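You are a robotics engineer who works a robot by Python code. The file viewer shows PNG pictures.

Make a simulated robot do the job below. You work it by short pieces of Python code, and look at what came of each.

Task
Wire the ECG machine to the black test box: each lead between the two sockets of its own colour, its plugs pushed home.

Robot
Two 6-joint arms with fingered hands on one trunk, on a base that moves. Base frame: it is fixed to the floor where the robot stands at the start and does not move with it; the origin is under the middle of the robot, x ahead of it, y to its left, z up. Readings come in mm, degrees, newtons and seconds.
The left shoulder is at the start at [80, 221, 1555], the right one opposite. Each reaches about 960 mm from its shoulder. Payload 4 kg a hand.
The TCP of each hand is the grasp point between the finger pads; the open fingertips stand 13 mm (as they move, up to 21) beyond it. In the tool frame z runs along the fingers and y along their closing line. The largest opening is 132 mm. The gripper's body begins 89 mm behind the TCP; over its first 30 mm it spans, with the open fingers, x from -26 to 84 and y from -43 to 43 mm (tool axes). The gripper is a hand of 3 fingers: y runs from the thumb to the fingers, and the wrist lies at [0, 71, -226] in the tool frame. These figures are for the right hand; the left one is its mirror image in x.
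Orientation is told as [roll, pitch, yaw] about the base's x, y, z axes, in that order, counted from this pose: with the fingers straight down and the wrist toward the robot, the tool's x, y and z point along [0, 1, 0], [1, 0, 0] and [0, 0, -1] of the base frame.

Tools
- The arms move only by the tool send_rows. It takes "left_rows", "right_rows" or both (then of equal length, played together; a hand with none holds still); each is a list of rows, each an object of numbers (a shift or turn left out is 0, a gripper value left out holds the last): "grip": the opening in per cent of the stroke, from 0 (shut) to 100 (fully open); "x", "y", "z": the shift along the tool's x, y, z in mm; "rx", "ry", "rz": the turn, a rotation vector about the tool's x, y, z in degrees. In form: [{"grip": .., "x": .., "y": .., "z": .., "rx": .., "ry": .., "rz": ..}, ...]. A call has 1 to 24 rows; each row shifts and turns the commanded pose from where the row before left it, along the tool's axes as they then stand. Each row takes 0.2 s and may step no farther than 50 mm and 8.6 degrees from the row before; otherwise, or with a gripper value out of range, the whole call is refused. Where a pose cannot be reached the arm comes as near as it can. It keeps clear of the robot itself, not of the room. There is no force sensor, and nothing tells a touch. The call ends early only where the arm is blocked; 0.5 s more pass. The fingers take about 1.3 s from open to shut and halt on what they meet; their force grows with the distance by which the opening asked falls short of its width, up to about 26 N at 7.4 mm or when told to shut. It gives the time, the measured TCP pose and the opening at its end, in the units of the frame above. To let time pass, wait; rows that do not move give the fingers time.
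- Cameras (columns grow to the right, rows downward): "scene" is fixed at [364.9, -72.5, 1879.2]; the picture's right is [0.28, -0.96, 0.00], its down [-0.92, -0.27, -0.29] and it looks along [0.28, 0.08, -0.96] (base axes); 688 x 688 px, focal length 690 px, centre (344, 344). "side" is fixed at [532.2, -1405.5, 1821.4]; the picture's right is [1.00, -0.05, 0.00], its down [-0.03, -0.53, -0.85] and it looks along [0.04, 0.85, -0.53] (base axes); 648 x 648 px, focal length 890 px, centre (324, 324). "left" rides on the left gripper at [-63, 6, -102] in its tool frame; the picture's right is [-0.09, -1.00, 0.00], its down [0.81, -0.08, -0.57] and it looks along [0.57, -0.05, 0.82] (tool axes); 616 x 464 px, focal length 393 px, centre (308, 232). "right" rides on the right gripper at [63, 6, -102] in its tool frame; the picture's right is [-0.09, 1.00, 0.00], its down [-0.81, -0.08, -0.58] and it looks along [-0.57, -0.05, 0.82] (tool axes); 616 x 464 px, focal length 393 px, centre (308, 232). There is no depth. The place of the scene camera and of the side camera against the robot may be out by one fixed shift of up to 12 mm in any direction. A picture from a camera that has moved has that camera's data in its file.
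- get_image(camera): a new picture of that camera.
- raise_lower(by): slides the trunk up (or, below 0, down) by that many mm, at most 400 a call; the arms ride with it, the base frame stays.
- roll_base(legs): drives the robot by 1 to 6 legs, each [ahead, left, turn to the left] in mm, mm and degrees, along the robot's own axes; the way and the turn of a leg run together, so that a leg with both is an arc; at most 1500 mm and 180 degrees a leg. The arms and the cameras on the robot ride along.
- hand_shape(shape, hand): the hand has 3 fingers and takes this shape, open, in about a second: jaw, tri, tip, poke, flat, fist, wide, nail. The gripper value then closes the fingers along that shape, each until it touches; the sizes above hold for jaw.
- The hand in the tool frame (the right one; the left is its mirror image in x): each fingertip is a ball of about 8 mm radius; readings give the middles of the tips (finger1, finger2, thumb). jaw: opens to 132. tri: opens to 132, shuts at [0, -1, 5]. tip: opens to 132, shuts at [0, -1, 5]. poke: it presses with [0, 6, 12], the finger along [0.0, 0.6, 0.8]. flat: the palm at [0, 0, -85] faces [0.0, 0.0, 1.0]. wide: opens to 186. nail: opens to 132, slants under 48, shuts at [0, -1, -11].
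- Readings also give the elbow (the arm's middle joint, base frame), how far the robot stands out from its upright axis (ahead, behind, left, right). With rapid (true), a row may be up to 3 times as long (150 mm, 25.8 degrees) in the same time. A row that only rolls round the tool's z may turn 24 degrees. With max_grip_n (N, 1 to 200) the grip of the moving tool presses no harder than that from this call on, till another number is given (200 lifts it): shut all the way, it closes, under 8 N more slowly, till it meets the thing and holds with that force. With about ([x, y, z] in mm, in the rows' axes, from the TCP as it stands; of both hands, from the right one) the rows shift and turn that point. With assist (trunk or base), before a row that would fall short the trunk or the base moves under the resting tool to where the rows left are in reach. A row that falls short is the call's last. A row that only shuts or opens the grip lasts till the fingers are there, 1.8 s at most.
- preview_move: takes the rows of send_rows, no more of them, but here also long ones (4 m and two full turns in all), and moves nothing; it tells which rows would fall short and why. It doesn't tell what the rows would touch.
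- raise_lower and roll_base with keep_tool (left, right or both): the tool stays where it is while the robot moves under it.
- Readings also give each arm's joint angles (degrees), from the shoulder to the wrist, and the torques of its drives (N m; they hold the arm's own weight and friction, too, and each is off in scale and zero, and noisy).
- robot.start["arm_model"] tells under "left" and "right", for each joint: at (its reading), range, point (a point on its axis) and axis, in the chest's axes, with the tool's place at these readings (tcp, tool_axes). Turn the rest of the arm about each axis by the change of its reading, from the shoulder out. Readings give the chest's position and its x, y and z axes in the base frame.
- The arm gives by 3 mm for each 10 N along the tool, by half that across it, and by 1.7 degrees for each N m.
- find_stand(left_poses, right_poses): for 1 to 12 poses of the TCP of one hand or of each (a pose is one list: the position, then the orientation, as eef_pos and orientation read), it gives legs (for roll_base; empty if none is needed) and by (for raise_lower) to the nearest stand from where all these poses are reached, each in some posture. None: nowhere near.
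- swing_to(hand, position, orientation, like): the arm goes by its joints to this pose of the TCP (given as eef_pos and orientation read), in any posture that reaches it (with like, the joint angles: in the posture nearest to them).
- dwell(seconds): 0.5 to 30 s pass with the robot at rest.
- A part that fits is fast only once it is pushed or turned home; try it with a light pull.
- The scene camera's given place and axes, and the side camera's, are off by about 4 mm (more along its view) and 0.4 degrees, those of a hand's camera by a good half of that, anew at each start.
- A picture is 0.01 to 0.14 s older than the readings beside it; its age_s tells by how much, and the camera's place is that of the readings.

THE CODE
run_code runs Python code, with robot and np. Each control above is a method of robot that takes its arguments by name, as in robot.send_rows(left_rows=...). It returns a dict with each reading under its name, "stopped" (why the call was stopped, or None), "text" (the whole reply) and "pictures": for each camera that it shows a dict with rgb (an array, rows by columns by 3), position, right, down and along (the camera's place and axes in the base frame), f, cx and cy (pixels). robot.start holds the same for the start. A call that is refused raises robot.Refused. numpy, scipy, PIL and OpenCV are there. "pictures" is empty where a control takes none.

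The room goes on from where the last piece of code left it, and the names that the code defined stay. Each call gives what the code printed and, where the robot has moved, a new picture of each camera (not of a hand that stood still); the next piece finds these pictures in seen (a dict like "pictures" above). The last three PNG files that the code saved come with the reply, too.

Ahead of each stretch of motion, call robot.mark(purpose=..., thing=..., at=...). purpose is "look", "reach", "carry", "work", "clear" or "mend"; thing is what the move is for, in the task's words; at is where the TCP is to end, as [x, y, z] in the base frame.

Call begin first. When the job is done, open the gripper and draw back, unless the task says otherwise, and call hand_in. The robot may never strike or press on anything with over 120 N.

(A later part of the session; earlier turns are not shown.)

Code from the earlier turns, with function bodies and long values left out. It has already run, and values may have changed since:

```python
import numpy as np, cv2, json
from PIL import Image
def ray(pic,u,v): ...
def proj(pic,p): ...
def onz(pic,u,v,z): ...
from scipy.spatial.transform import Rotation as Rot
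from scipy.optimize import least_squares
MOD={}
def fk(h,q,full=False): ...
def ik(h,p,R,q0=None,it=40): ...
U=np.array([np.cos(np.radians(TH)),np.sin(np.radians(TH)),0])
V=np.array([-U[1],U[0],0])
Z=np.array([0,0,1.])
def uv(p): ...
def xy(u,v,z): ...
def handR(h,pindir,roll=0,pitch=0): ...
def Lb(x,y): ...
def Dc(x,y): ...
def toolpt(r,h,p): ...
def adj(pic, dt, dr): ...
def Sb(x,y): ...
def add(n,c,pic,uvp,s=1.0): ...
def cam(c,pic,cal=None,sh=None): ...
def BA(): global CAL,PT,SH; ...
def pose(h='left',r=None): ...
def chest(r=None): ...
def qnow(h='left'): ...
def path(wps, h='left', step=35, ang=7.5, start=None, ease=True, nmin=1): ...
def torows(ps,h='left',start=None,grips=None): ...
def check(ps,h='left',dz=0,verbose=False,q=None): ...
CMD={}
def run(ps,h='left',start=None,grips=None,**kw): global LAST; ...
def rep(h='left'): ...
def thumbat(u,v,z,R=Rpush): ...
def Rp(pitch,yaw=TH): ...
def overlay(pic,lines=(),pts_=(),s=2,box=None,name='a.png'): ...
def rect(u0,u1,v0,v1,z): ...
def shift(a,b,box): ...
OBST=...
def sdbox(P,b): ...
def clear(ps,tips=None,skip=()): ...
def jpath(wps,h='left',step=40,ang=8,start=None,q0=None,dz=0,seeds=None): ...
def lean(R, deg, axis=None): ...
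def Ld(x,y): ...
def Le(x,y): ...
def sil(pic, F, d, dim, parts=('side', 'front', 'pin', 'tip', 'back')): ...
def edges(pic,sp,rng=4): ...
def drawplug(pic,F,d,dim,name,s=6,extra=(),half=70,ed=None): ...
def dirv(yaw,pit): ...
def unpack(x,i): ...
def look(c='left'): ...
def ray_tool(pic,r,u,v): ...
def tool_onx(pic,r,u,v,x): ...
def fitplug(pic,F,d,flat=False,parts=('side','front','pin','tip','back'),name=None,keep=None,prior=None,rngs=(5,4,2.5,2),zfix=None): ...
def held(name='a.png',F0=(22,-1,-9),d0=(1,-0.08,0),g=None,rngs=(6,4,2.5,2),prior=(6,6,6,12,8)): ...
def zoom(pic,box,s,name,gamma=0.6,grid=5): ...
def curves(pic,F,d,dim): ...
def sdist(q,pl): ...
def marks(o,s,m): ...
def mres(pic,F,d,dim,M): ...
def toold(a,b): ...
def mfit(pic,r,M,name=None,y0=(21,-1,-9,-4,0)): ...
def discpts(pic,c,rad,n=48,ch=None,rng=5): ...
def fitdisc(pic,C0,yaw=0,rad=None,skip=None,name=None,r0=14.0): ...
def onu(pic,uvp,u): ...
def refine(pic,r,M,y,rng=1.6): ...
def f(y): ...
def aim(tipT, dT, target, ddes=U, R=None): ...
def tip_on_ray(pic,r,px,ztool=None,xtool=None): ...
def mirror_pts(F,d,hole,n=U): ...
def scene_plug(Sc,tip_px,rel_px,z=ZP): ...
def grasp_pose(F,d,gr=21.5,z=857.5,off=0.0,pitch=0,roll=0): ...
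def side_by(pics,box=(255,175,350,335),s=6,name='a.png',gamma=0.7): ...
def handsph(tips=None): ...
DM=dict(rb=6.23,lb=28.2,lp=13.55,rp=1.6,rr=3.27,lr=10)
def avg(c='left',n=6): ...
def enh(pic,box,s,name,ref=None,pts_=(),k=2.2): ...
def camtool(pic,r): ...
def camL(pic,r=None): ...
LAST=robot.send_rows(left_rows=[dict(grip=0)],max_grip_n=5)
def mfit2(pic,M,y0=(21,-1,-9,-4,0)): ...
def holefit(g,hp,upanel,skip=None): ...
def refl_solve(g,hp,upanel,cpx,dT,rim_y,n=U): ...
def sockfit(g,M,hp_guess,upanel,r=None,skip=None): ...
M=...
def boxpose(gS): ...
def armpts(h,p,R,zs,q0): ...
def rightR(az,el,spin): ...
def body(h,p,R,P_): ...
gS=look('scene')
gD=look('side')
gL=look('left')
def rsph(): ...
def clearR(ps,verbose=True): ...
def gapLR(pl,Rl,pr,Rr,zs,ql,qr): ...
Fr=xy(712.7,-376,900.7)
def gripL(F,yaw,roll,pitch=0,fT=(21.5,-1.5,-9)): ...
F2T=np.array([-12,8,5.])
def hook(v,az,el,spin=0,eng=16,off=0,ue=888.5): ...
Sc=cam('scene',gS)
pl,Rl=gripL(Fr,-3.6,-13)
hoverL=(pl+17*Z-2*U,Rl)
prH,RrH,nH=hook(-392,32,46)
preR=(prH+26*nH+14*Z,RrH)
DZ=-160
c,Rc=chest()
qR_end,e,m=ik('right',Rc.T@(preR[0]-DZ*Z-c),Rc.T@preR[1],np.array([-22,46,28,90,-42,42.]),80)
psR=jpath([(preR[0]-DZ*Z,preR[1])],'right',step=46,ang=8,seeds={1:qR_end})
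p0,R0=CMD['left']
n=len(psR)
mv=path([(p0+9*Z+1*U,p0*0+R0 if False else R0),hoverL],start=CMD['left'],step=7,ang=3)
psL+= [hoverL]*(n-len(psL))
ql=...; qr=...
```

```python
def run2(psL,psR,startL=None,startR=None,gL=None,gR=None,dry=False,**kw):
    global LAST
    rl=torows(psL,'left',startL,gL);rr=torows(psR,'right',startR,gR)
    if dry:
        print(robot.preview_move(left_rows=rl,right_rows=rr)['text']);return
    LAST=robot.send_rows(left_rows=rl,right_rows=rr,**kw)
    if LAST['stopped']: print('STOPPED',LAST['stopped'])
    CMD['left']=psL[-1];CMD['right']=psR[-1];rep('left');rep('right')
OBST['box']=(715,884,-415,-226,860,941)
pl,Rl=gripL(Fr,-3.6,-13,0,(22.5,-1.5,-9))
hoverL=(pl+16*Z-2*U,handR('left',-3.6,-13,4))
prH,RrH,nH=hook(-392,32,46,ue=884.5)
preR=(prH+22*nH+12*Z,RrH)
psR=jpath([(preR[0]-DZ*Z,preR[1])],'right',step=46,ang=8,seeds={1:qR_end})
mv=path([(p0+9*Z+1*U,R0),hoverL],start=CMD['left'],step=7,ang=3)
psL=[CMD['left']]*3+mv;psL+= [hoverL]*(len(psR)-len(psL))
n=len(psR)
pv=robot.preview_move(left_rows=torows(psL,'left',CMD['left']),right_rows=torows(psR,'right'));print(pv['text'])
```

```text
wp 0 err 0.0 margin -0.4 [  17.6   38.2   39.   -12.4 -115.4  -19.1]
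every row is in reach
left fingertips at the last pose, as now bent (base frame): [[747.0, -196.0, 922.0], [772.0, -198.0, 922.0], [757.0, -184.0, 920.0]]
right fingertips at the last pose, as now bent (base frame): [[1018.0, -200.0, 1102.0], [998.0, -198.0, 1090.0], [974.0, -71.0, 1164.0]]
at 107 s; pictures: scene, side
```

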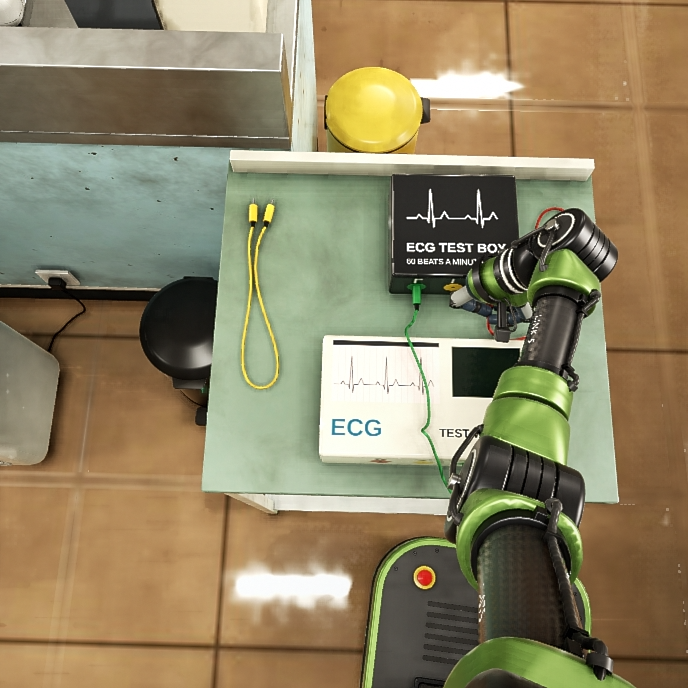

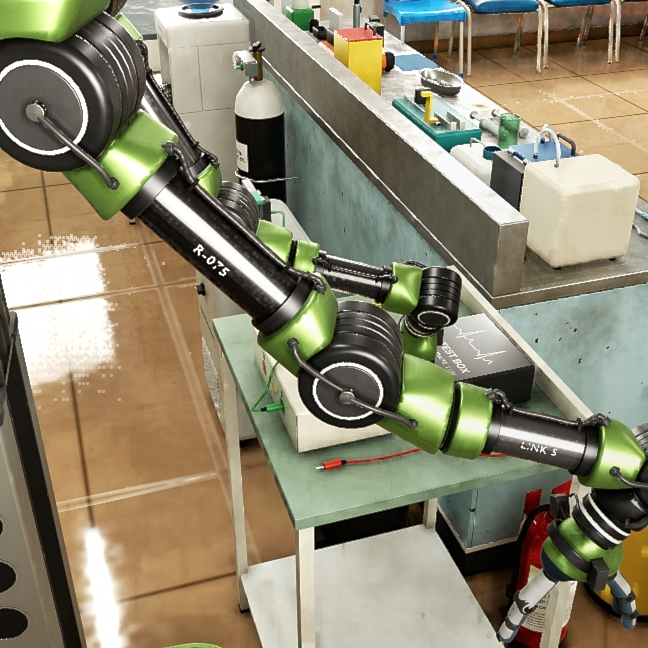

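```python
robot.mark(purpose='reach',thing='black test box (to steady it while the red plug is pushed home)',at=[float(x) for x in preR[0]])
run2(psL,psR,startL=CMD['left'],gL=[16]*n,gR=[0]*n)
if not LAST['stopped']:
    LAST=robot.raise_lower(by=DZ,keep_tool='left');print(LAST['stopped'])
    CMD['right']=preR
    rep('left');rep('right')
```

```text
t 112.7 uv [ 687.3 -378.3  908.5] ori [3.8, -13.2, -79.3] gap 21.8 err [-0.68, -0.21, 0.23] rot [-0.22, -0.27, 0.28] 
  q [-11.0, 15.7, 0.0, 66.6, -26.8, -85.8, -72.3] tq [-1.36, 15.15, -0.51, 5.3, -0.25, -0.24, 0.1] tips [[-12.4, 18.3, -11.1], [11.9, 19.1, -9.6], [-0.4, -20.0, -12.4]] chest z 1581.0
t 112.7 uv [ 925.2 -382.5 1131.4] ori [36.1, 26.9, -75.5] gap 0.0 err [1.28, 1.59, -2.63] rot [-0.21, 0.05, -0.05] 
  q [-21.3, 50.7, 0.0, 27.3, 80.7, -45.3, 54.7] tq [-0.25, 18.07, 1.38, 5.7, 0.78, -0.2, -0.09] tips [[12.1, 3.5, 4.1], [-12.5, 3.2, 4.4], [-0.7, -1.3, 0.7]] chest z 1581.0
None
t 115.7 uv [ 687.6 -379.   908.8] ori [3.8, -13.2, -79.3] gap 21.8 err [-0.45, -0.89, 0.53] rot [-0.22, -0.27, 0.28] 
  q [-11.0, 15.4, 0.0, 93.6, -28.6, -109.7, -84.7] tq [-0.72, 14.44, -0.64, 5.31, -0.1, -0.14, 0.02] tips [[-12.4, 18.3, -11.1], [11.9, 19.1, -9.6], [-0.4, -20.0, -12.4]] chest z 1422.8
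t 115.7 uv [ 925.6 -380.3  970.7] ori [36.1, 26.9, -75.5] gap 0.0 err [1.74, 3.75, -3.33] rot [-0.21, 0.05, -0.05] 
  q [-21.3, 51.4, 0.0, 25.6, 81.7, -45.2, 53.3] tq [-0.29, 18.27, 0.29, 6.42, 0.88, -0.3, -0.1] tips [[11.4, 2.5, 2.6], [-11.5, 1.8, 2.7], [0.7, 0.8, -0.8]] chest z 1422.8
at 116 s; pictures: scene, right, left, side
```

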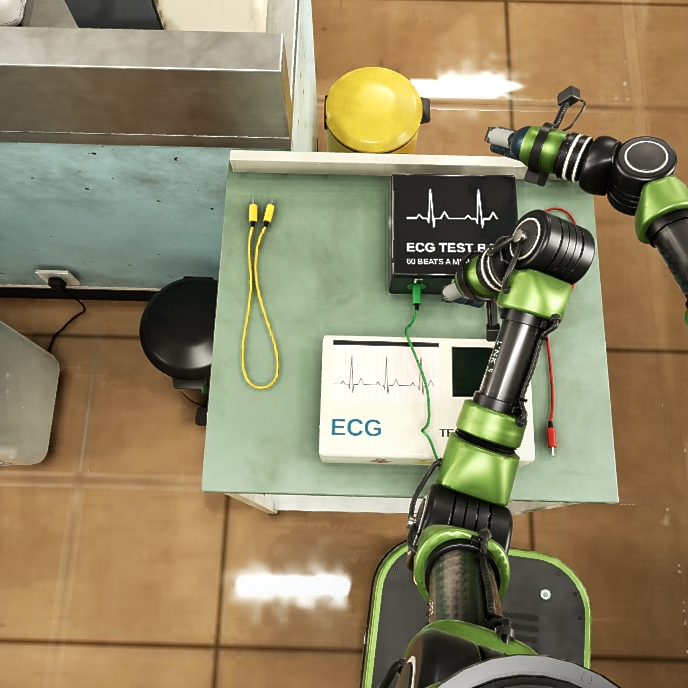

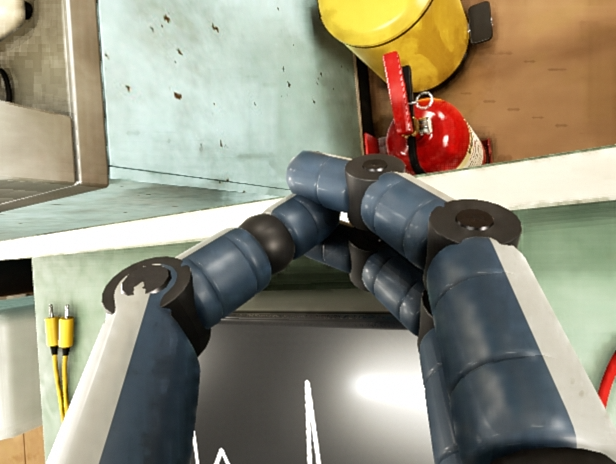

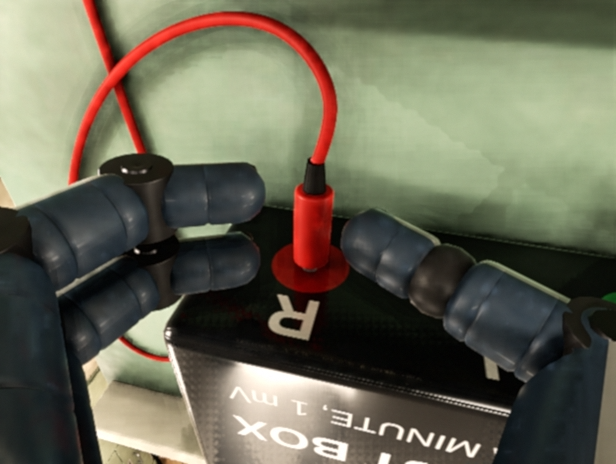

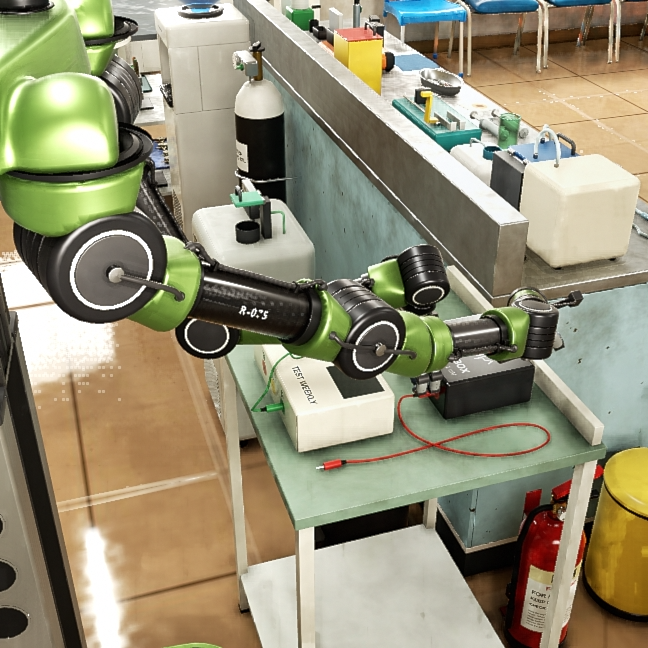

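```python
gR=look('right');gL=look('left')
pr,Rr=pose('right')
def ontool(pic,px,x,h='right'):
    p,R=pose(h);o,d=ray(pic,*px);o=R.T@(o-p);d=R.T@d;return o+d*(x-o[0])/d[0]
for nm,px,x in [('F1 dip cap',(372,165),21),('F1 pip cap',(474,219),23),('F1 tip',(309,173),12),('thumb dip',(265,245),0),('thumb pip cap',(147,277),11),('F2 dip',(370,260),-12),('F2 pip',(440,330),-12)]:
    print(nm,ontool(gR,px,x))
for t in LAST['right_fingertips']: print(proj(gR,pr+Rr@np.array(t)))
lines=[[xy(884.5,-415,941),xy(880,-226,941),xy(715,-226,941)],[xy(884.5,-415,941),xy(719,-415,941)],[xy(921,-562,905),xy(921,35,905)]]
overlay(gR,[[a+(b-a)*k for k in np.linspace(0,1,10)] for l in lines for a,b in zip(l[:-1],l[1:])],s=2,name='a.png')
F_,d_=fitplug(camL(gL),Fr,dirv(1.4,0),flat=False,parts=('side','front','back'),name='b.png',zfix=900.7)
zoom(gL,(262,145,362,305),7,'c.png',gamma=0.7,grid=10)
```

```text
F1 dip cap [ 21.   20.1 -12.8]
F1 pip cap [ 23.   34.6 -42.4]
F1 tip [12.   3.6  3.9]
thumb dip [  0.   -9.9 -14.2]
thumb pip cap [ 11.  -32.1 -37.5]
F2 dip [-12.   19.9  -9.6]
F2 pip [-12.   33.1 -37.9]
[305.5 177.2]
[310.3 239.3]
[303.3 214.2]
plug [ 707.  -375.3  905.9    0.4  -10.5] rms 4.51
at 116 s; pictures: a.png, b.png, c.png
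```

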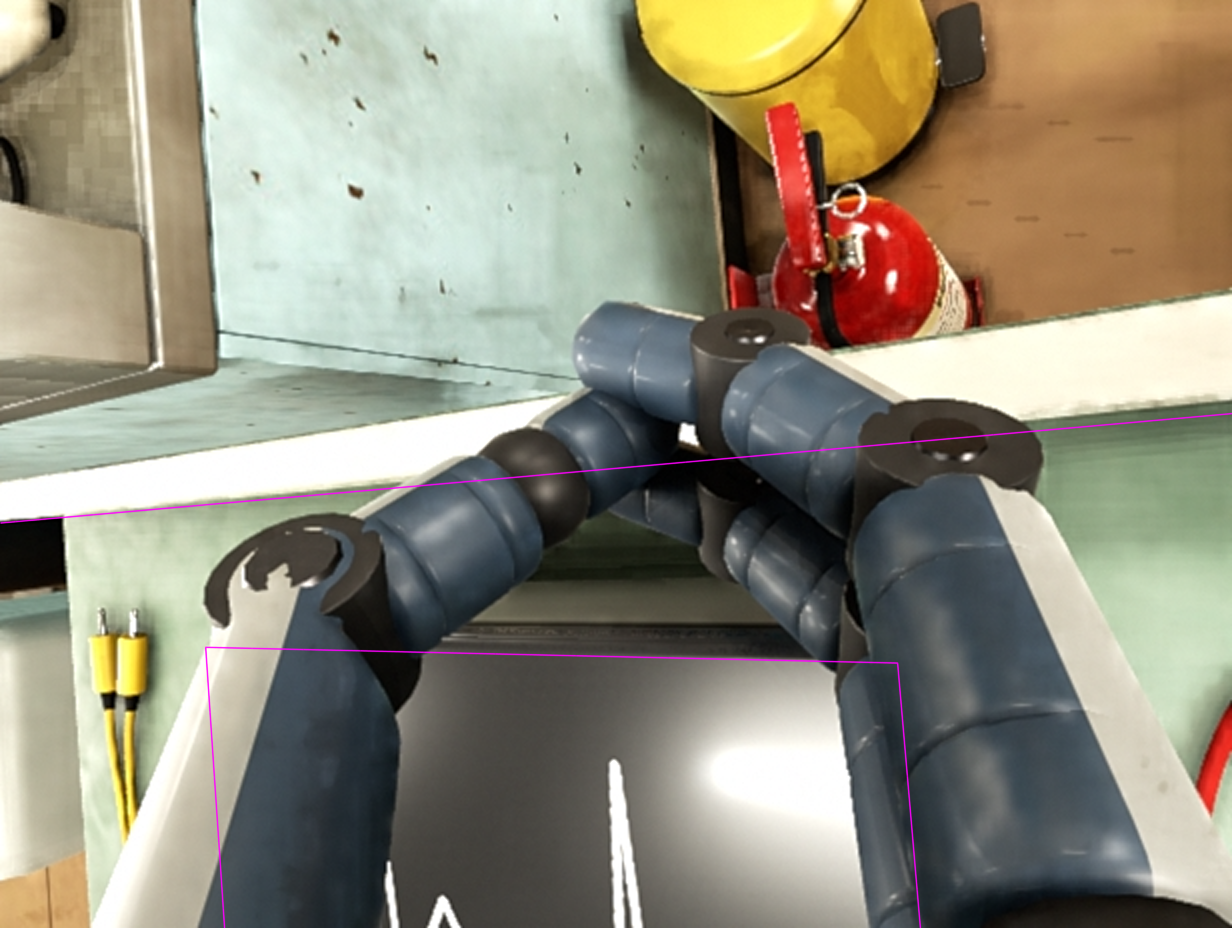

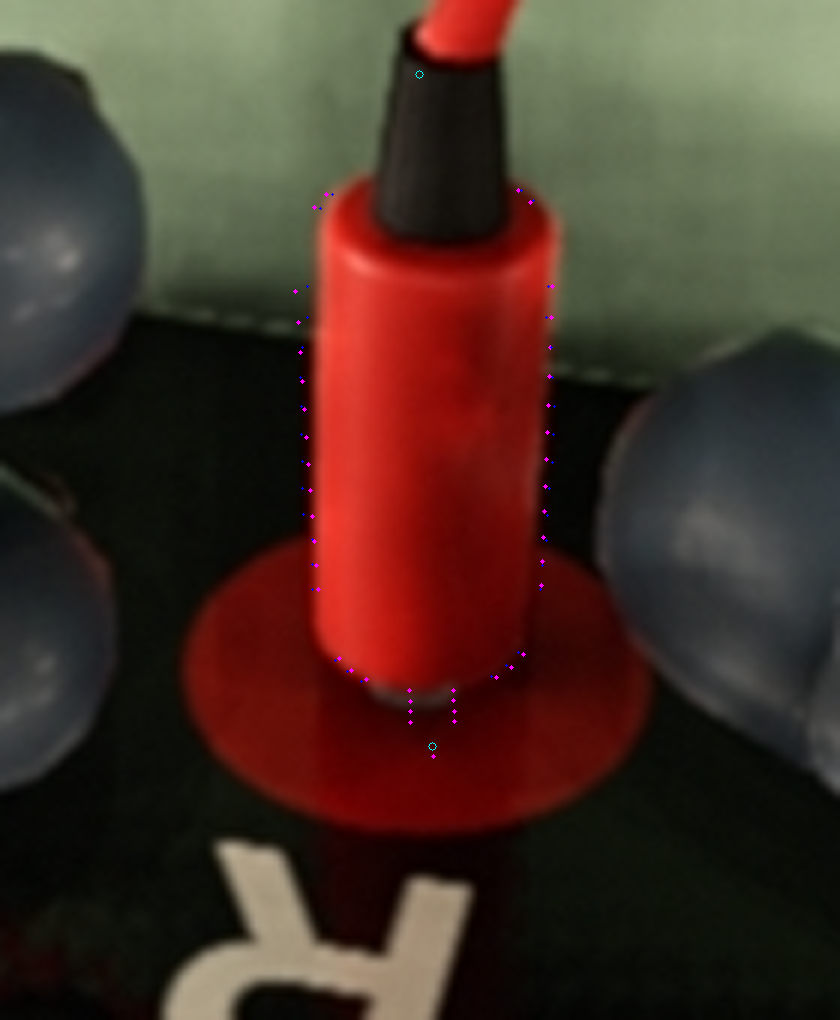

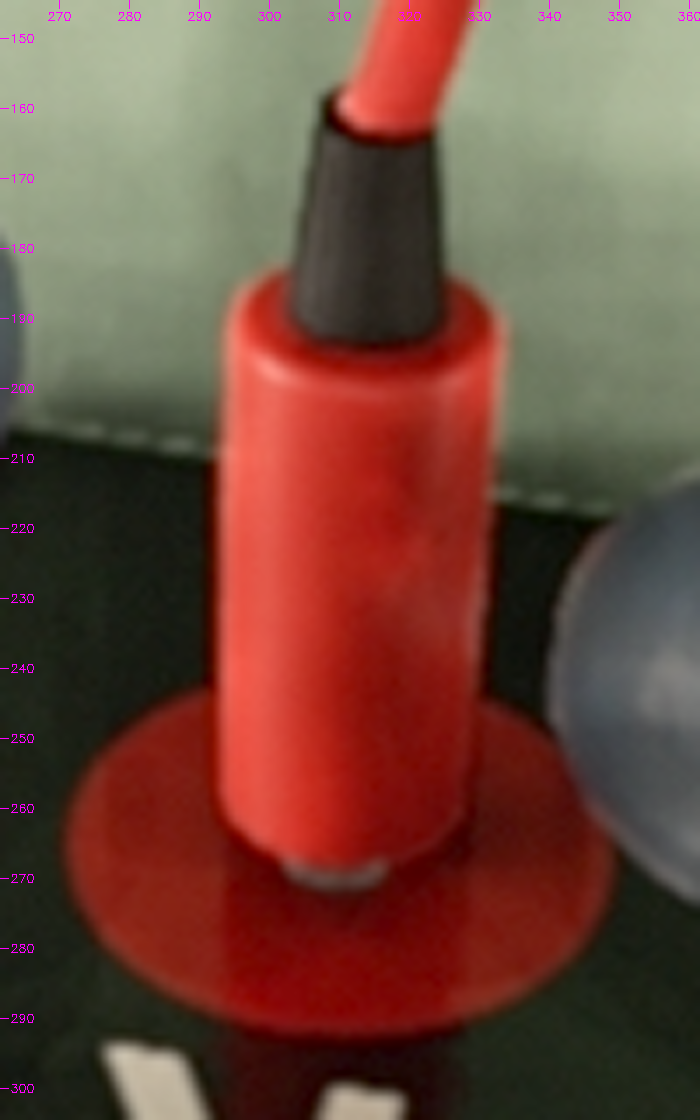

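```python
print(DM)
for px in [(250,312.5),(380,314.5)]: print(uv(onz(gR,*px,937)))
def rsph():
    s=[]
    for x,tip,dip,pip,b in ((12,(2.5,2.6),(20,-12),(34.5,-41),(30,-100)),(-12,(2,2.7),(20,-12),(34.5,-41),(30,-100)),(0,(0.8,-0.8),(-11,-15),(-32,-38),(-32,-100))):
        for a,c_,ra,rc in ((tip,dip,8,9),(dip,pip,9.5,10.5),(pip,b,11.5,12)):
            for k in np.linspace(0,1,12): s.append([x,a[0]+(c_[0]-a[0])*k,a[1]+(c_[1]-a[1])*k,ra+(rc-ra)*k])
    s+=[[0,0,-110,42],[0,5,-135,48],[0,35,-180,42],[68,6,-106,19],[0,71,-226,62]]
    return np.array(s,float)
OBST['box']=(716,888,-415,-226,860,941)
RS=rsph()
def contact(R,v,ztip):
    # slide the hand toward the robot at a given tip height till it meets the box
    for u in np.arange(935,880,-0.25):
        p=xy(u,v,ztip)-R@np.array([-12,2,2.7]);Pw=p+RS[:,:3]@R.T;Pw=np.c_[Pw@U,Pw@V,Pw[:,2]]
        d=sdbox(Pw,OBST['box'])-RS[:,3];j=d.argmin()
        if d[j]<=0:
            b=OBST['box'];cp=np.clip(Pw[j],b[0::2],b[1::2]);nn=Pw[j]-cp;nn/=np.linalg.norm(nn)
            return p,u,cp,nn,RS[j,:3],(sdbox(Pw,OBST['rail'])-RS[:,3]).min()
    return None
pl,Rl=gripL(Fr,-3.6,-13,0,(22.5,-1.5,-9))
c,Rc=chest()
for az,el in ((32,46),(30,52),(36,46)):
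  for spin in (0,-15,-30):
    R=rightR(az,el,spin);o=contact(R,-378,935)
    g,ql,ml,e1,qr,mr,e2=gapLR(pl,Rl,o[0],R,c[2],qnow('left'),qnow('right'))
    print(az,el,spin,'tip u %.1f'%o[1],'cp',o[2],'n',np.round(o[3],2).tolist(),'at',o[4].round(),'rail %.0f gap %.0f mR %.0f err %.1f'%(o[5],g,mr,e2))
```

```text
{'rb': 6.23, 'lb': 28.2, 'lp': 13.55, 'rp': 1.6, 'rr': 3.27, 'lr': 10}
[ 887.7 -329.9  937. ]
[ 888.4 -390.5  937. ]
32 46 0 tip u 916.5 cp [ 888. -415.  941.] n [0.73, -0.16, 0.66] at [-12.  31. -33.] rail 22 gap 44 mR 14 err 86.8
32 46 -15 tip u 906.8 cp [ 888.  -411.1  941. ] n [0.75, 0.0, 0.66] at [-12.  27. -25.] rail 25 gap 44 mR 15 err 58.3
32 46 -30 tip u 899.2 cp [ 888. -404.  941.] n [0.81, 0.0, 0.58] at [-12.  23. -17.] rail 29 gap 42 mR 15 err 57.4
30 52 0 tip u 909.8 cp [ 888.  -409.5  941. ] n [0.7, 0.0, 0.71] at [-12.  27. -25.] rail 24 gap 31 mR 27 err 11.7
30 52 -15 tip u 902.2 cp [ 888.  -403.8  941. ] n [0.85, 0.0, 0.53] at [-12.  23. -17.] rail 27 gap 36 mR -2 err 16.3
30 52 -30 tip u 896.8 cp [ 888.  -391.2  941. ] n [1.0, 0.0, 0.07] at [-12.  13.  -7.] rail 31 gap 39 mR -2 err 21.9
36 46 0 tip u 916.2 cp [ 888. -415.  941.] n [0.8, -0.24, 0.55] at [-12.  31. -33.] rail 22 gap 48 mR 23 err 17.3
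36 46 -15 tip u 906.8 cp [ 888.  -414.1  941. ] n [0.72, 0.0, 0.69] at [-12.  28. -28.] rail 25 gap 49 mR 29 err 18.2
36 46 -30 tip u 899.0 cp [ 888.  -404.6  941. ] n [0.88, 0.0, 0.48] at [-12.  23. -17.] rail 29 gap 55 mR -2 err 19.2
at 116 s; pictures: none, as the robot has not moved
```

```python
c,Rc=chest();print(c,LAST['chest axes'])
pf,Rf=fk('right',qnow('right'));pr,Rr=pose('right');offR=pr-(c+Rc@pf);print('model offset',uv(offR),np.degrees(Rot.from_matrix((Rc@Rf).T@Rr).as_rotvec()))
res=[]
for az in (20,25,30,35):
 for el in (36,42,48):
  for spin in (-15,-30,-45):
    R=rightR(az,el,spin);o=contact(R,-372,936)
    g,ql,ml,e1,qr,mr,e2=gapLR(pl,Rl,o[0]-offR,R,c[2],qnow('left'),np.array([-22,44,38,80,-45,50.]))
    print(az,el,spin,'tip u %.1f'%o[1],'cp',o[2],'n',np.round(o[3],2).tolist(),'at',o[4].round(),'gap %.0f mR %.0f err %.1f'%(g,mr,e2),qr.round())
```

```text
[ 231.4 -423.1 1422.8] [[0.9886, 0.1505, -0.0033], [-0.1505, 0.9886, -0.0005], [0.0032, 0.001, 1.0]]
model offset [ 4.6 -0.2 -4.3] [-0.1 -0.2  0. ]
20 36 -15 tip u 914.5 cp [ 888.  -407.3  941. ] n [0.59, 0.0, 0.81] at [-12.  29. -30.] gap 15 mR 28 err 0.0 [-24.  46.  30.  80. -40.  34.]
20 36 -30 tip u 904.0 cp [ 888. -399.  941.] n [0.61, 0.0, 0.79] at [-12.  24. -20.] gap 6 mR 33 err 0.0 [-25.  44.  35.  64. -47.  36.]
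20 36 -45 tip u 898.0 cp [ 888.  -384.5  941. ] n [0.95, 0.0, 0.31] at [-12.  13.  -7.] gap -4 mR 36 err 0.0 [-25.  44.  38.  52. -53.  35.]
20 42 -15 tip u 907.2 cp [ 888.  -400.9  941. ] n [0.6, 0.0, 0.8] at [-12.  25. -23.] gap 7 mR 29 err 0.0 [-24.  47.  31.  68. -44.  46.]
20 42 -30 tip u 899.8 cp [ 888.  -392.5  941. ] n [0.84, 0.0, 0.55] at [-12.  20. -12.] gap 2 mR 31 err 0.0 [-25.  47.  33.  57. -51.  43.]
20 42 -45 tip u 896.8 cp [ 888.  -380.5  941. ] n [0.99, 0.0, 0.14] at [-12.  10.  -4.] gap -3 mR 29 err 0.0 [-25.  50.  31.  48. -57.  38.]
20 48 -15 tip u 902.8 cp [ 888.  -394.7  941. ] n [0.82, 0.0, 0.57] at [-12.  21. -15.] gap 6 mR 25 err 0.0 [-25.  51.  27.  61. -47.  52.]
20 48 -30 tip u 897.5 cp [ 888.  -384.7  941. ] n [0.96, 0.0, 0.29] at [-12.  13.  -7.] gap 5 mR 22 err 0.0 [-25.  54.  24.  53. -54.  45.]
20 48 -45 tip u 896.0 cp [ 888.  -378.5  941. ] n [1.0, 0.0, 0.05] at [-12.   9.  -3.] gap 2 mR 10 err 1.7 [-26.  60.  12.  47. -57.  35.]
25 36 -15 tip u 919.0 cp [ 888. -415.  941.] n [0.41, -0.19, 0.89] at [-12.  34. -41.] gap 33 mR 10 err 0.8 [-23.  54.  12.  94. -44.  20.]
25 36 -30 tip u 905.2 cp [ 888.  -402.3  941. ] n [0.68, 0.0, 0.73] at [-12.  25. -23.] gap 24 mR 28 err 0.0 [-23.  47.  30.  73. -49.  31.]
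25 36 -45 tip u 898.0 cp [ 888.  -392.7  941. ] n [0.83, 0.0, 0.56] at [-12.  20. -12.] gap 14 mR 32 err 0.0 [-24.  46.  34.  60. -55.  30.]
25 42 -15 tip u 908.5 cp [ 888.  -404.1  941. ] n [0.65, 0.0, 0.76] at [-12.  27. -25.] gap 23 mR 23 err 0.0 [-23.  50.  25.  76. -46.  40.]
25 42 -30 tip u 900.2 cp [ 888.  -395.4  941. ] n [0.82, 0.0, 0.57] at [-12.  21. -15.] gap 18 mR 26 err 0.0 [-23.  49.  28.  64. -53.  39.]
25 42 -45 tip u 896.5 cp [ 888. -381.  941.] n [1.0, 0.0, 0.07] at [-12.  10.  -4.] gap 13 mR 25 err 0.0 [-24.  51.  27.  54. -58.  34.]
25 48 -15 tip u 903.5 cp [ 888.  -397.4  941. ] n [0.8, 0.0, 0.6] at [-12.  23. -17.] gap 20 mR 18 err 0.0 [-23.  54.  20.  69. -48.  46.]
25 48 -30 tip u 897.5 cp [ 888. -387.  941.] n [0.95, 0.0, 0.3] at [-12.  15.  -8.] gap 18 mR 12 err 0.0 [-24.  58.  14.  61. -54.  38.]
25 48 -45 tip u 895.8 cp [ 888. -372.  936.] n [1.0, 0.0, 0.0] at [-12.   2.   3.] gap 14 mR 15 err 5.7 [-24.  58.  17.  50. -60.  35.]
30 36 -15 tip u 920.0 cp [ 888. -415.  941.] n [0.65, -0.34, 0.68] at [-12.  34. -41.] gap 42 mR -2 err 9.0 [-21.  60.   0. 103. -49.  13.]
30 36 -30 tip u 906.5 cp [ 888. -408.  941.] n [0.64, 0.0, 0.77] at [-12.  28. -28.] gap 42 mR 13 err 0.0 [-22.  53.  15.  83. -52.  21.]
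30 36 -45 tip u 898.2 cp [ 888.  -395.7  941. ] n [0.83, 0.0, 0.56] at [-12.  21. -15.] gap 33 mR 24 err 0.0 [-22.  49.  26.  67. -57.  24.]
30 42 -15 tip u 909.5 cp [ 888.  -407.3  941. ] n [0.7, 0.0, 0.71] at [-12.  28. -28.] gap 37 mR 10 err 2.0 [-22.  56.  12.  86. -48.  31.]
30 42 -30 tip u 900.8 cp [ 888.  -398.3  941. ] n [0.82, 0.0, 0.58] at [-12.  23. -17.] gap 34 mR 15 err 0.0 [-22.  55.  17.  72. -54.  31.]
30 42 -45 tip u 896.2 cp [ 888.  -383.2  941. ] n [0.99, 0.0, 0.11] at [-12.  12.  -5.] gap 28 mR 14 err 0.0 [-23.  56.  16.  61. -58.  26.]
30 48 -15 tip u 904.0 cp [ 888.  -400.3  941. ] n [0.78, 0.0, 0.63] at [-12.  24. -20.] gap 32 mR 14 err 3.9 [-22.  56.  16.  74. -50.  43.]
30 48 -30 tip u 897.5 cp [ 888.  -393.3  941. ] n [0.89, 0.0, 0.46] at [-12.  20. -12.] gap 29 mR 15 err 5.7 [-23.  56.  17.  63. -57.  39.]
30 48 -45 tip u 895.8 cp [ 888. -372.  936.] n [1.0, 0.0, 0.0] at [-12.   2.   3.] gap 26 mR 5 err 12.7 [-23.  63.   7.  56. -59.  29.]
35 36 -15 tip u 919.0 cp [ 888. -415.  941.] n [0.73, -0.47, 0.49] at [-12.  34. -41.] gap 55 mR 14 err 15.5 [-20.  52.  16.  96. -51.  27.]
35 36 -30 tip u 907.0 cp [ 888.  -413.9  941. ] n [0.59, 0.0, 0.81] at [-12.  31. -33.] gap 54 mR 6 err 12.0 [-20.  57.   8.  87. -56.  18.]
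35 36 -45 tip u 898.2 cp [ 888.  -398.7  941. ] n [0.83, 0.0, 0.55] at [-12.  23. -17.] gap 48 mR 14 err 3.3 [-21.  54.  16.  73. -59.  18.]
35 42 -15 tip u 910.2 cp [ 888.  -412.9  941. ] n [0.62, 0.0, 0.78] at [-12.  31. -33.] gap 46 mR -2 err 10.4 [-21.  63.   0.  94. -51.  22.]
35 42 -30 tip u 901.0 cp [ 888.  -401.3  941. ] n [0.82, 0.0, 0.57] at [-12.  24. -20.] gap 46 mR 6 err 9.4 [-21.  59.   8.  78. -56.  26.]
35 42 -45 tip u 895.8 cp [ 888. -372.  936.] n [1.0, 0.0, 0.0] at [-12.   2.   3.] gap 41 mR 6 err 8.6 [-21.  60.   8.  67. -60.  21.]
35 48 -15 tip u 904.2 cp [ 888.  -403.2  941. ] n [0.76, 0.0, 0.65] at [-12.  25. -23.] gap 42 mR -2 err 10.9 [-21.  65.   0.  84. -51.  31.]
35 48 -30 tip u 897.5 cp [ 888.  -395.9  941. ] n [0.85, 0.0, 0.52] at [-12.  21. -15.] gap 46 mR -2 err 12.4 [-22.  68.   0.  74. -55.  25.]
35 48 -45 tip u 895.8 cp [ 888. -372.  936.] n [1.0, 0.0, 0.0] at [-12.   2.   3.] gap 37 mR 12 err 137.8 [-22.  59.  14.  57. -64.  32.]
at 116 s; pictures: none, as the robot has not moved
```

```python
RH=rightR(30,40,-43);o=contact(RH,-378,935.5);print(o[1:])
pC=o[0]
wps=[(pC+9*U+12*Z,RH),(pC+4.5*U,RH),(pC-6.5*U,RH)]
psR=path(wps,'right',step=9,ang=7.5)
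clearR(psR[:-3])
g=gapLR(pl+5*U,Rl,psR[-1][0]-offR,RH,c[2],qnow('left'),np.array([-22,44,38,80,-45,50.]));print(g[0],g[4],g[5])
for p_,R_ in psR: print(uv(p_),clearR([(p_,R_)],False)['box'])
print(robot.preview_move(right_rows=torows(psR,'right'))['text'])
```

```text
(np.float64(897.0), array([ 888. , -401.3,  941. ]), array([0.8, 0. , 0.6]), array([-12. ,  21.3, -14.6]), np.float64(30.81043674064999))
clearR {'ecg': (172.1, 6, [0.0, 5.0, -135.0]), 'box': (9.1, 6, [-12.0, 2.0, 3.0]), 'rail': (34.2, 6, [-12.0, 2.0, 3.0]), 'table': (75.0, 6, [-12.0, 2.0, 3.0])}
28.21514238319466 [-22.   47.9  31.   61.6 -60.2  32. ] 28.95449962514869
[ 924.4 -379.3  970.6] (21.3, 0, [-12.0, 21.0, -15.0])
[ 921.9 -377.4  969.8] (20.8, 0, [-12.0, 20.0, -12.0])
[ 919.3 -375.9  968.3] (19.9, 0, [-12.0, 20.0, -12.0])
[ 916.7 -374.7  966.2] (18.6, 0, [-12.0, 20.0, -12.0])
[ 914.  -373.8  963.5] (15.8, 0, [-12.0, 2.0, 3.0])
[ 911.2 -373.3  960.3] (12.7, 0, [-12.0, 2.0, 3.0])
[ 908.5 -373.3  954.9] (9.1, 0, [-12.0, 2.0, 3.0])
[ 906.2 -373.3  947.1] (4.7, 0, [-12.0, 23.0, -17.0])
[ 898.3 -373.3  946.4] (-2.4, 0, [-12.0, 13.0, -7.0])
[ 894.3 -373.3  946.4] (-6.4, 0, [-12.0, 13.0, -7.0])
every row is in reach
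right fingertips at the last pose, as now bent (base frame): [[965.0, -132.0, 956.0], [955.0, -143.0, 937.0], [958.0, -138.0, 948.0]]
at 116 s; pictures: scene, side
```

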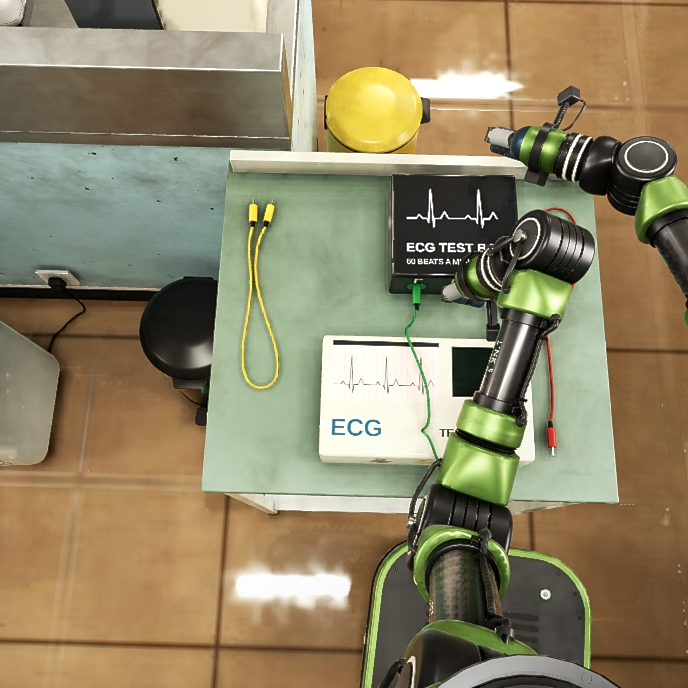

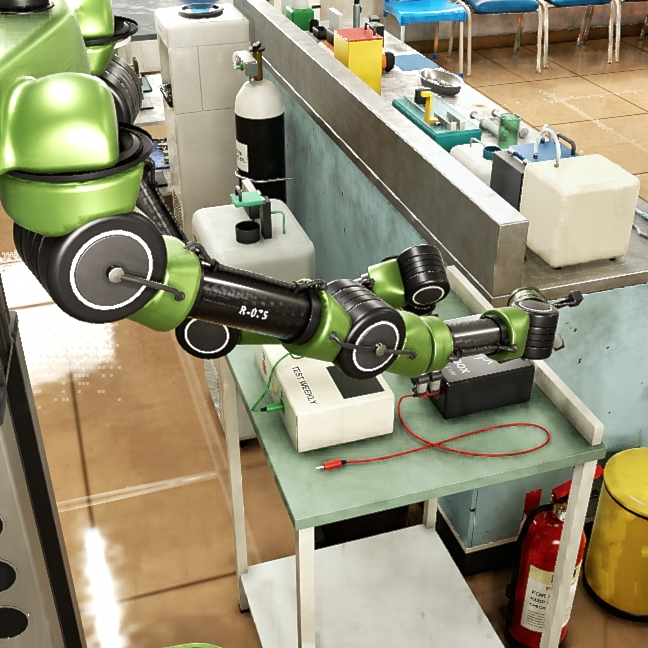

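```python
o=contact(RH,-378,934.5);pC=o[0];print(o[1:])
psR=path([(pC+9*U+12*Z,RH),(pC+4.5*U,RH),(pC-6.5*U,RH)],'right',step=9,ang=7.5)
robot.mark(purpose='reach',thing='black test box (steady it from behind)',at=[float(x) for x in psR[-1][0]])
gL0=look('left')
run(psR,'right')
gL=look('left');gS=look('scene');boxpose(gS);rep('left')
print(shift(gL0,gL,(265,285,335,345)))
zoom(gL,(262,145,362,305),7,'c.png',gamma=0.7,grid=10)
```

```text
(np.float64(897.75), array([ 888. , -401.3,  941. ]), array([0.9, 0. , 0.5]), array([-12. ,  21.3, -14.6]), np.float64(29.560784070623377))
t 118.4 uv [ 896.5 -373.8  947.4] ori [50.1, -1.0, -44.9] gap 0.0 err [1.53, -0.49, 2.0] rot [-0.26, 0.1, -0.02] 
  q [-22.1, 47.8, 0.0, 31.1, 61.5, -59.8, 31.8] tq [-2.28, 15.05, 1.37, 4.52, 1.06, -1.19, 0.32] tips [[11.4, 2.5, 2.6], [-12.1, 2.5, 4.0], [0.7, 0.8, -0.8]] chest z 1422.0
box moved u,v,turn [48.5  2.5  1.3] res 0.23
t 118.4 uv [ 688.4 -378.5  908. ] ori [3.8, -13.3, -79.3] gap 21.8 err [0.41, -0.39, -0.27] rot [-0.32, -0.27, 0.27] 
  q [-11.0, 15.3, 0.0, 93.7, -28.5, -109.5, -84.7] tq [-1.4, 14.34, -0.66, 5.95, -0.26, -0.29, 0.06] tips [[-12.4, 18.3, -11.1], [11.9, 19.1, -9.6], [-0.4, -20.0, -12.4]] chest z 1422.0
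([-2.740000009536743, 1.1699999570846558], 0.997)
at 118 s; pictures: scene, right, side, c.png
```

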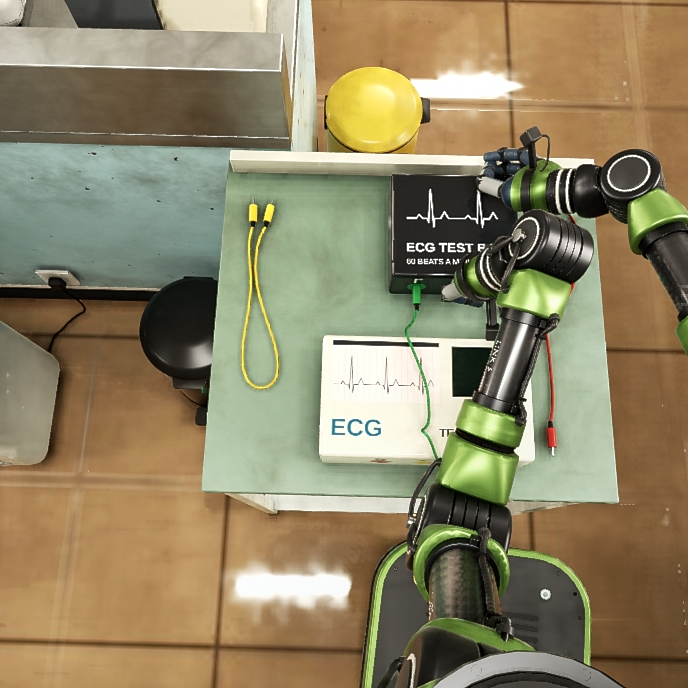

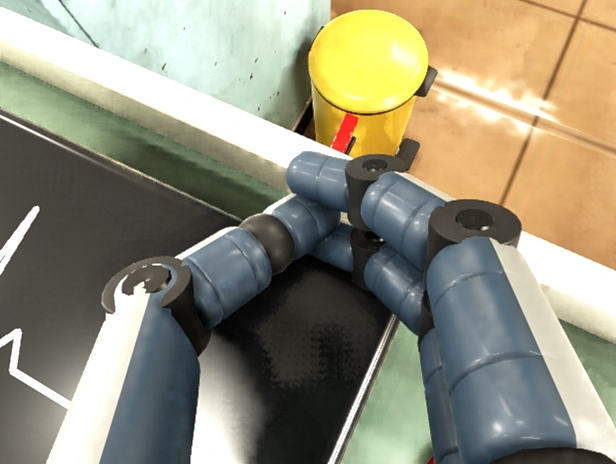

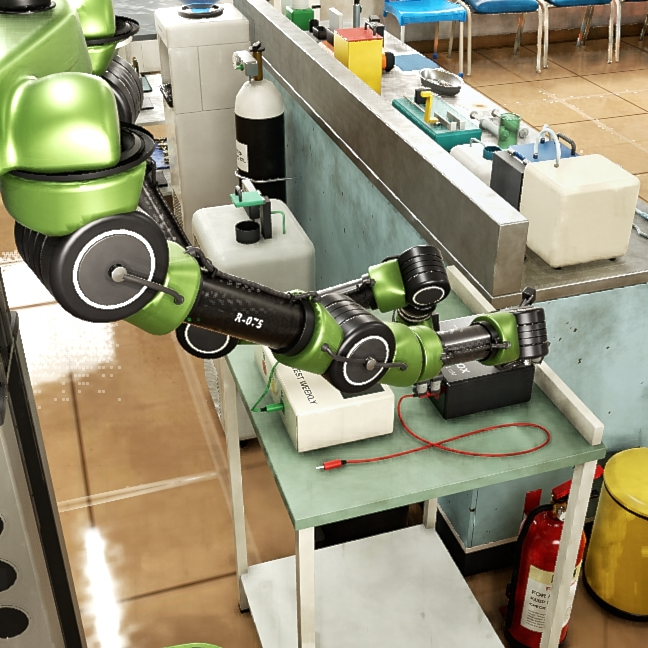

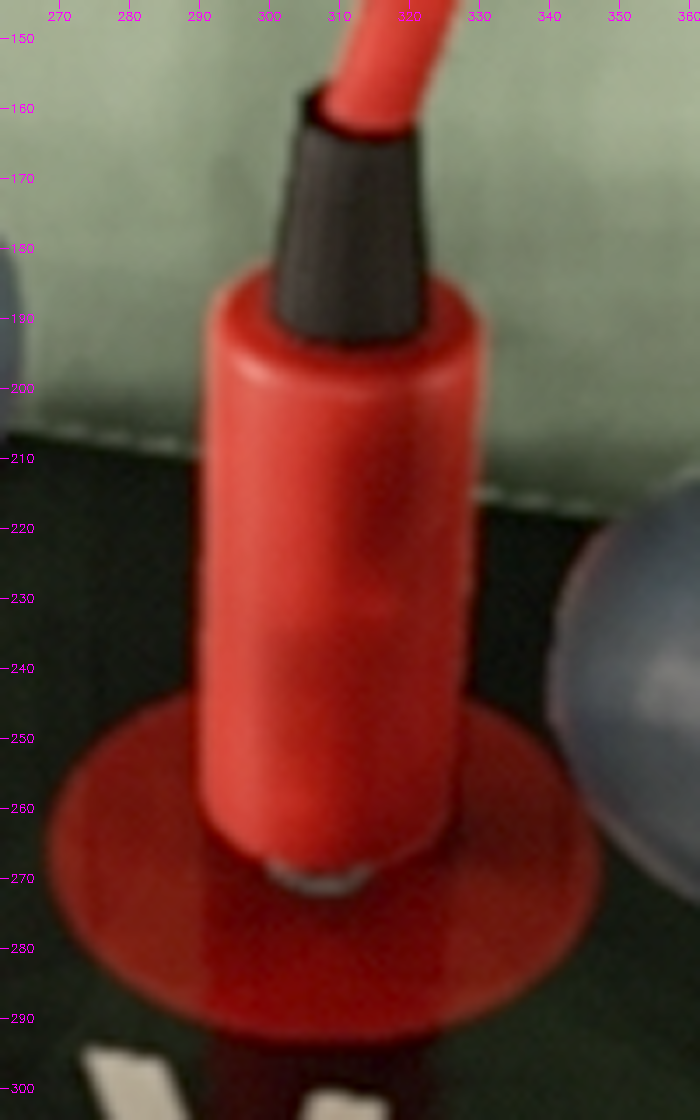

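```python
try: print({k:len(v) for k,v in M.items()})
except Exception as e: print(e)
yd=fitdisc(camL(gL),onu(camL(gL),(307.6,266),717),yaw=1.4,rad=13.91,skip=lambda q:q[1]<252 or q[0]>342,name='a.png')
```

```text
{'L': 3, 'R': 2, 'front': 5, 'back': 2, 'rel': 1}
disc [715.24, -376.66, 901.96, 1.16, 13.91] rms 0.33 centre px [308.3 264.2]
at 118 s; pictures: a.png
```

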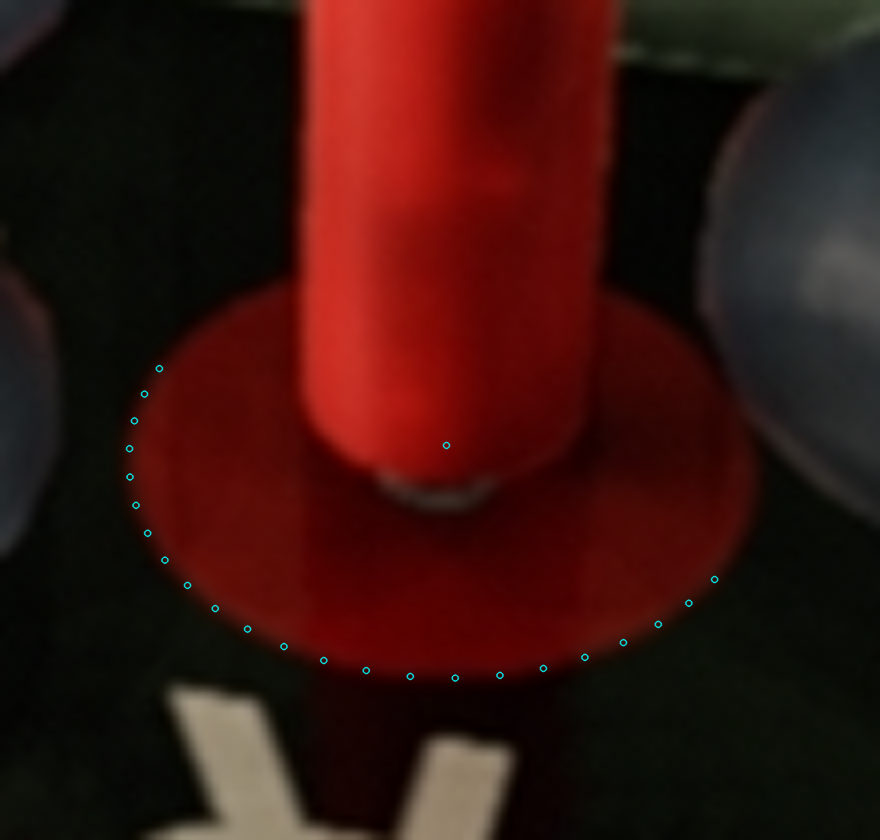

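```python
M=marks((262,145),7,{'L':[(207,350),(203,550),(201,750)],'R':[(487,350),(476,550),(463,740)],'front':[(215,825),(260,857),(330,868),(400,857),(445,825)],'back':[(235,285),(455,287)],'rel':[(350,345)]})
Lc=camL(gL)
def f(y): return np.r_[np.array(mres(Lc,xy(*y[:3]),dirv(y[3],y[4]),DM,M))/0.4,(y[2]-901.3)/0.7,y[4]/1.5]
o=least_squares(f,[712,-376,901,1,0],loss='soft_l1');print(o.x,np.sqrt(np.mean(o.fun**2)))
Fr=xy(*o.x[:3]);dr=dirv(o.x[3],o.x[4])
pl,Rl=gripL(Fr,o.x[3]-5,-13,0.5,(22.5,-1.7,-9));print(uv(pl))
psL=path([(pl,Rl)],step=6,ang=3);check(psL);clear(psL+[(pl+5*U,Rl)])
```

```text
[ 713.4 -377.   900.8    0.1    1. ] 1.4361315678041326
[ 690.7 -378.7  892.3]
check: rows 4 margin 6.0 max joint step 2.4 err 0.0 end q [ -10.6   18.    86.9  -28.  -108.1  -86.2]
clear {'ecg': (30.3, 3, [-68.0, 6.0, -106.0]), 'box': (1.4, 4, [12.0, 45.0, -29.0]), 'rail': (190.9, 4, [48.0, 0.0, -120.0]), 'table': (30.8, 3, [-0.0, -20.0, -12.0])}
at 118 s; pictures: none, as the robot has not moved
```

```python
robot.mark(purpose='reach',thing='red lead plug in the test box',at=[float(x) for x in pl])
run(psL+[psL[-1]],grips=[None]*len(psL)+[0],max_grip_n=22)
gL=look('left');zoom(gL,(232,145,392,335),5,'c.png',gamma=0.7,grid=10)
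```

```text
t 120.9 uv [ 689.9 -377.6  893.6] ori [0.5, -13.2, -80.0] gap 4.6 err [-0.83, 1.15, 1.34] rot [-0.2, 0.08, -0.34] 
  q [-10.6, 17.2, 0.0, 88.7, -28.0, -108.9, -86.4] tq [-0.82, 15.01, -0.57, 5.67, -0.16, -0.23, 0.06] tips [[-11.2, 10.2, -11.1], [12.9, 11.5, -11.2], [0.6, -9.8, -14.2]] chest z 1422.0
at 121 s; pictures: scene, left, side, c.png
```

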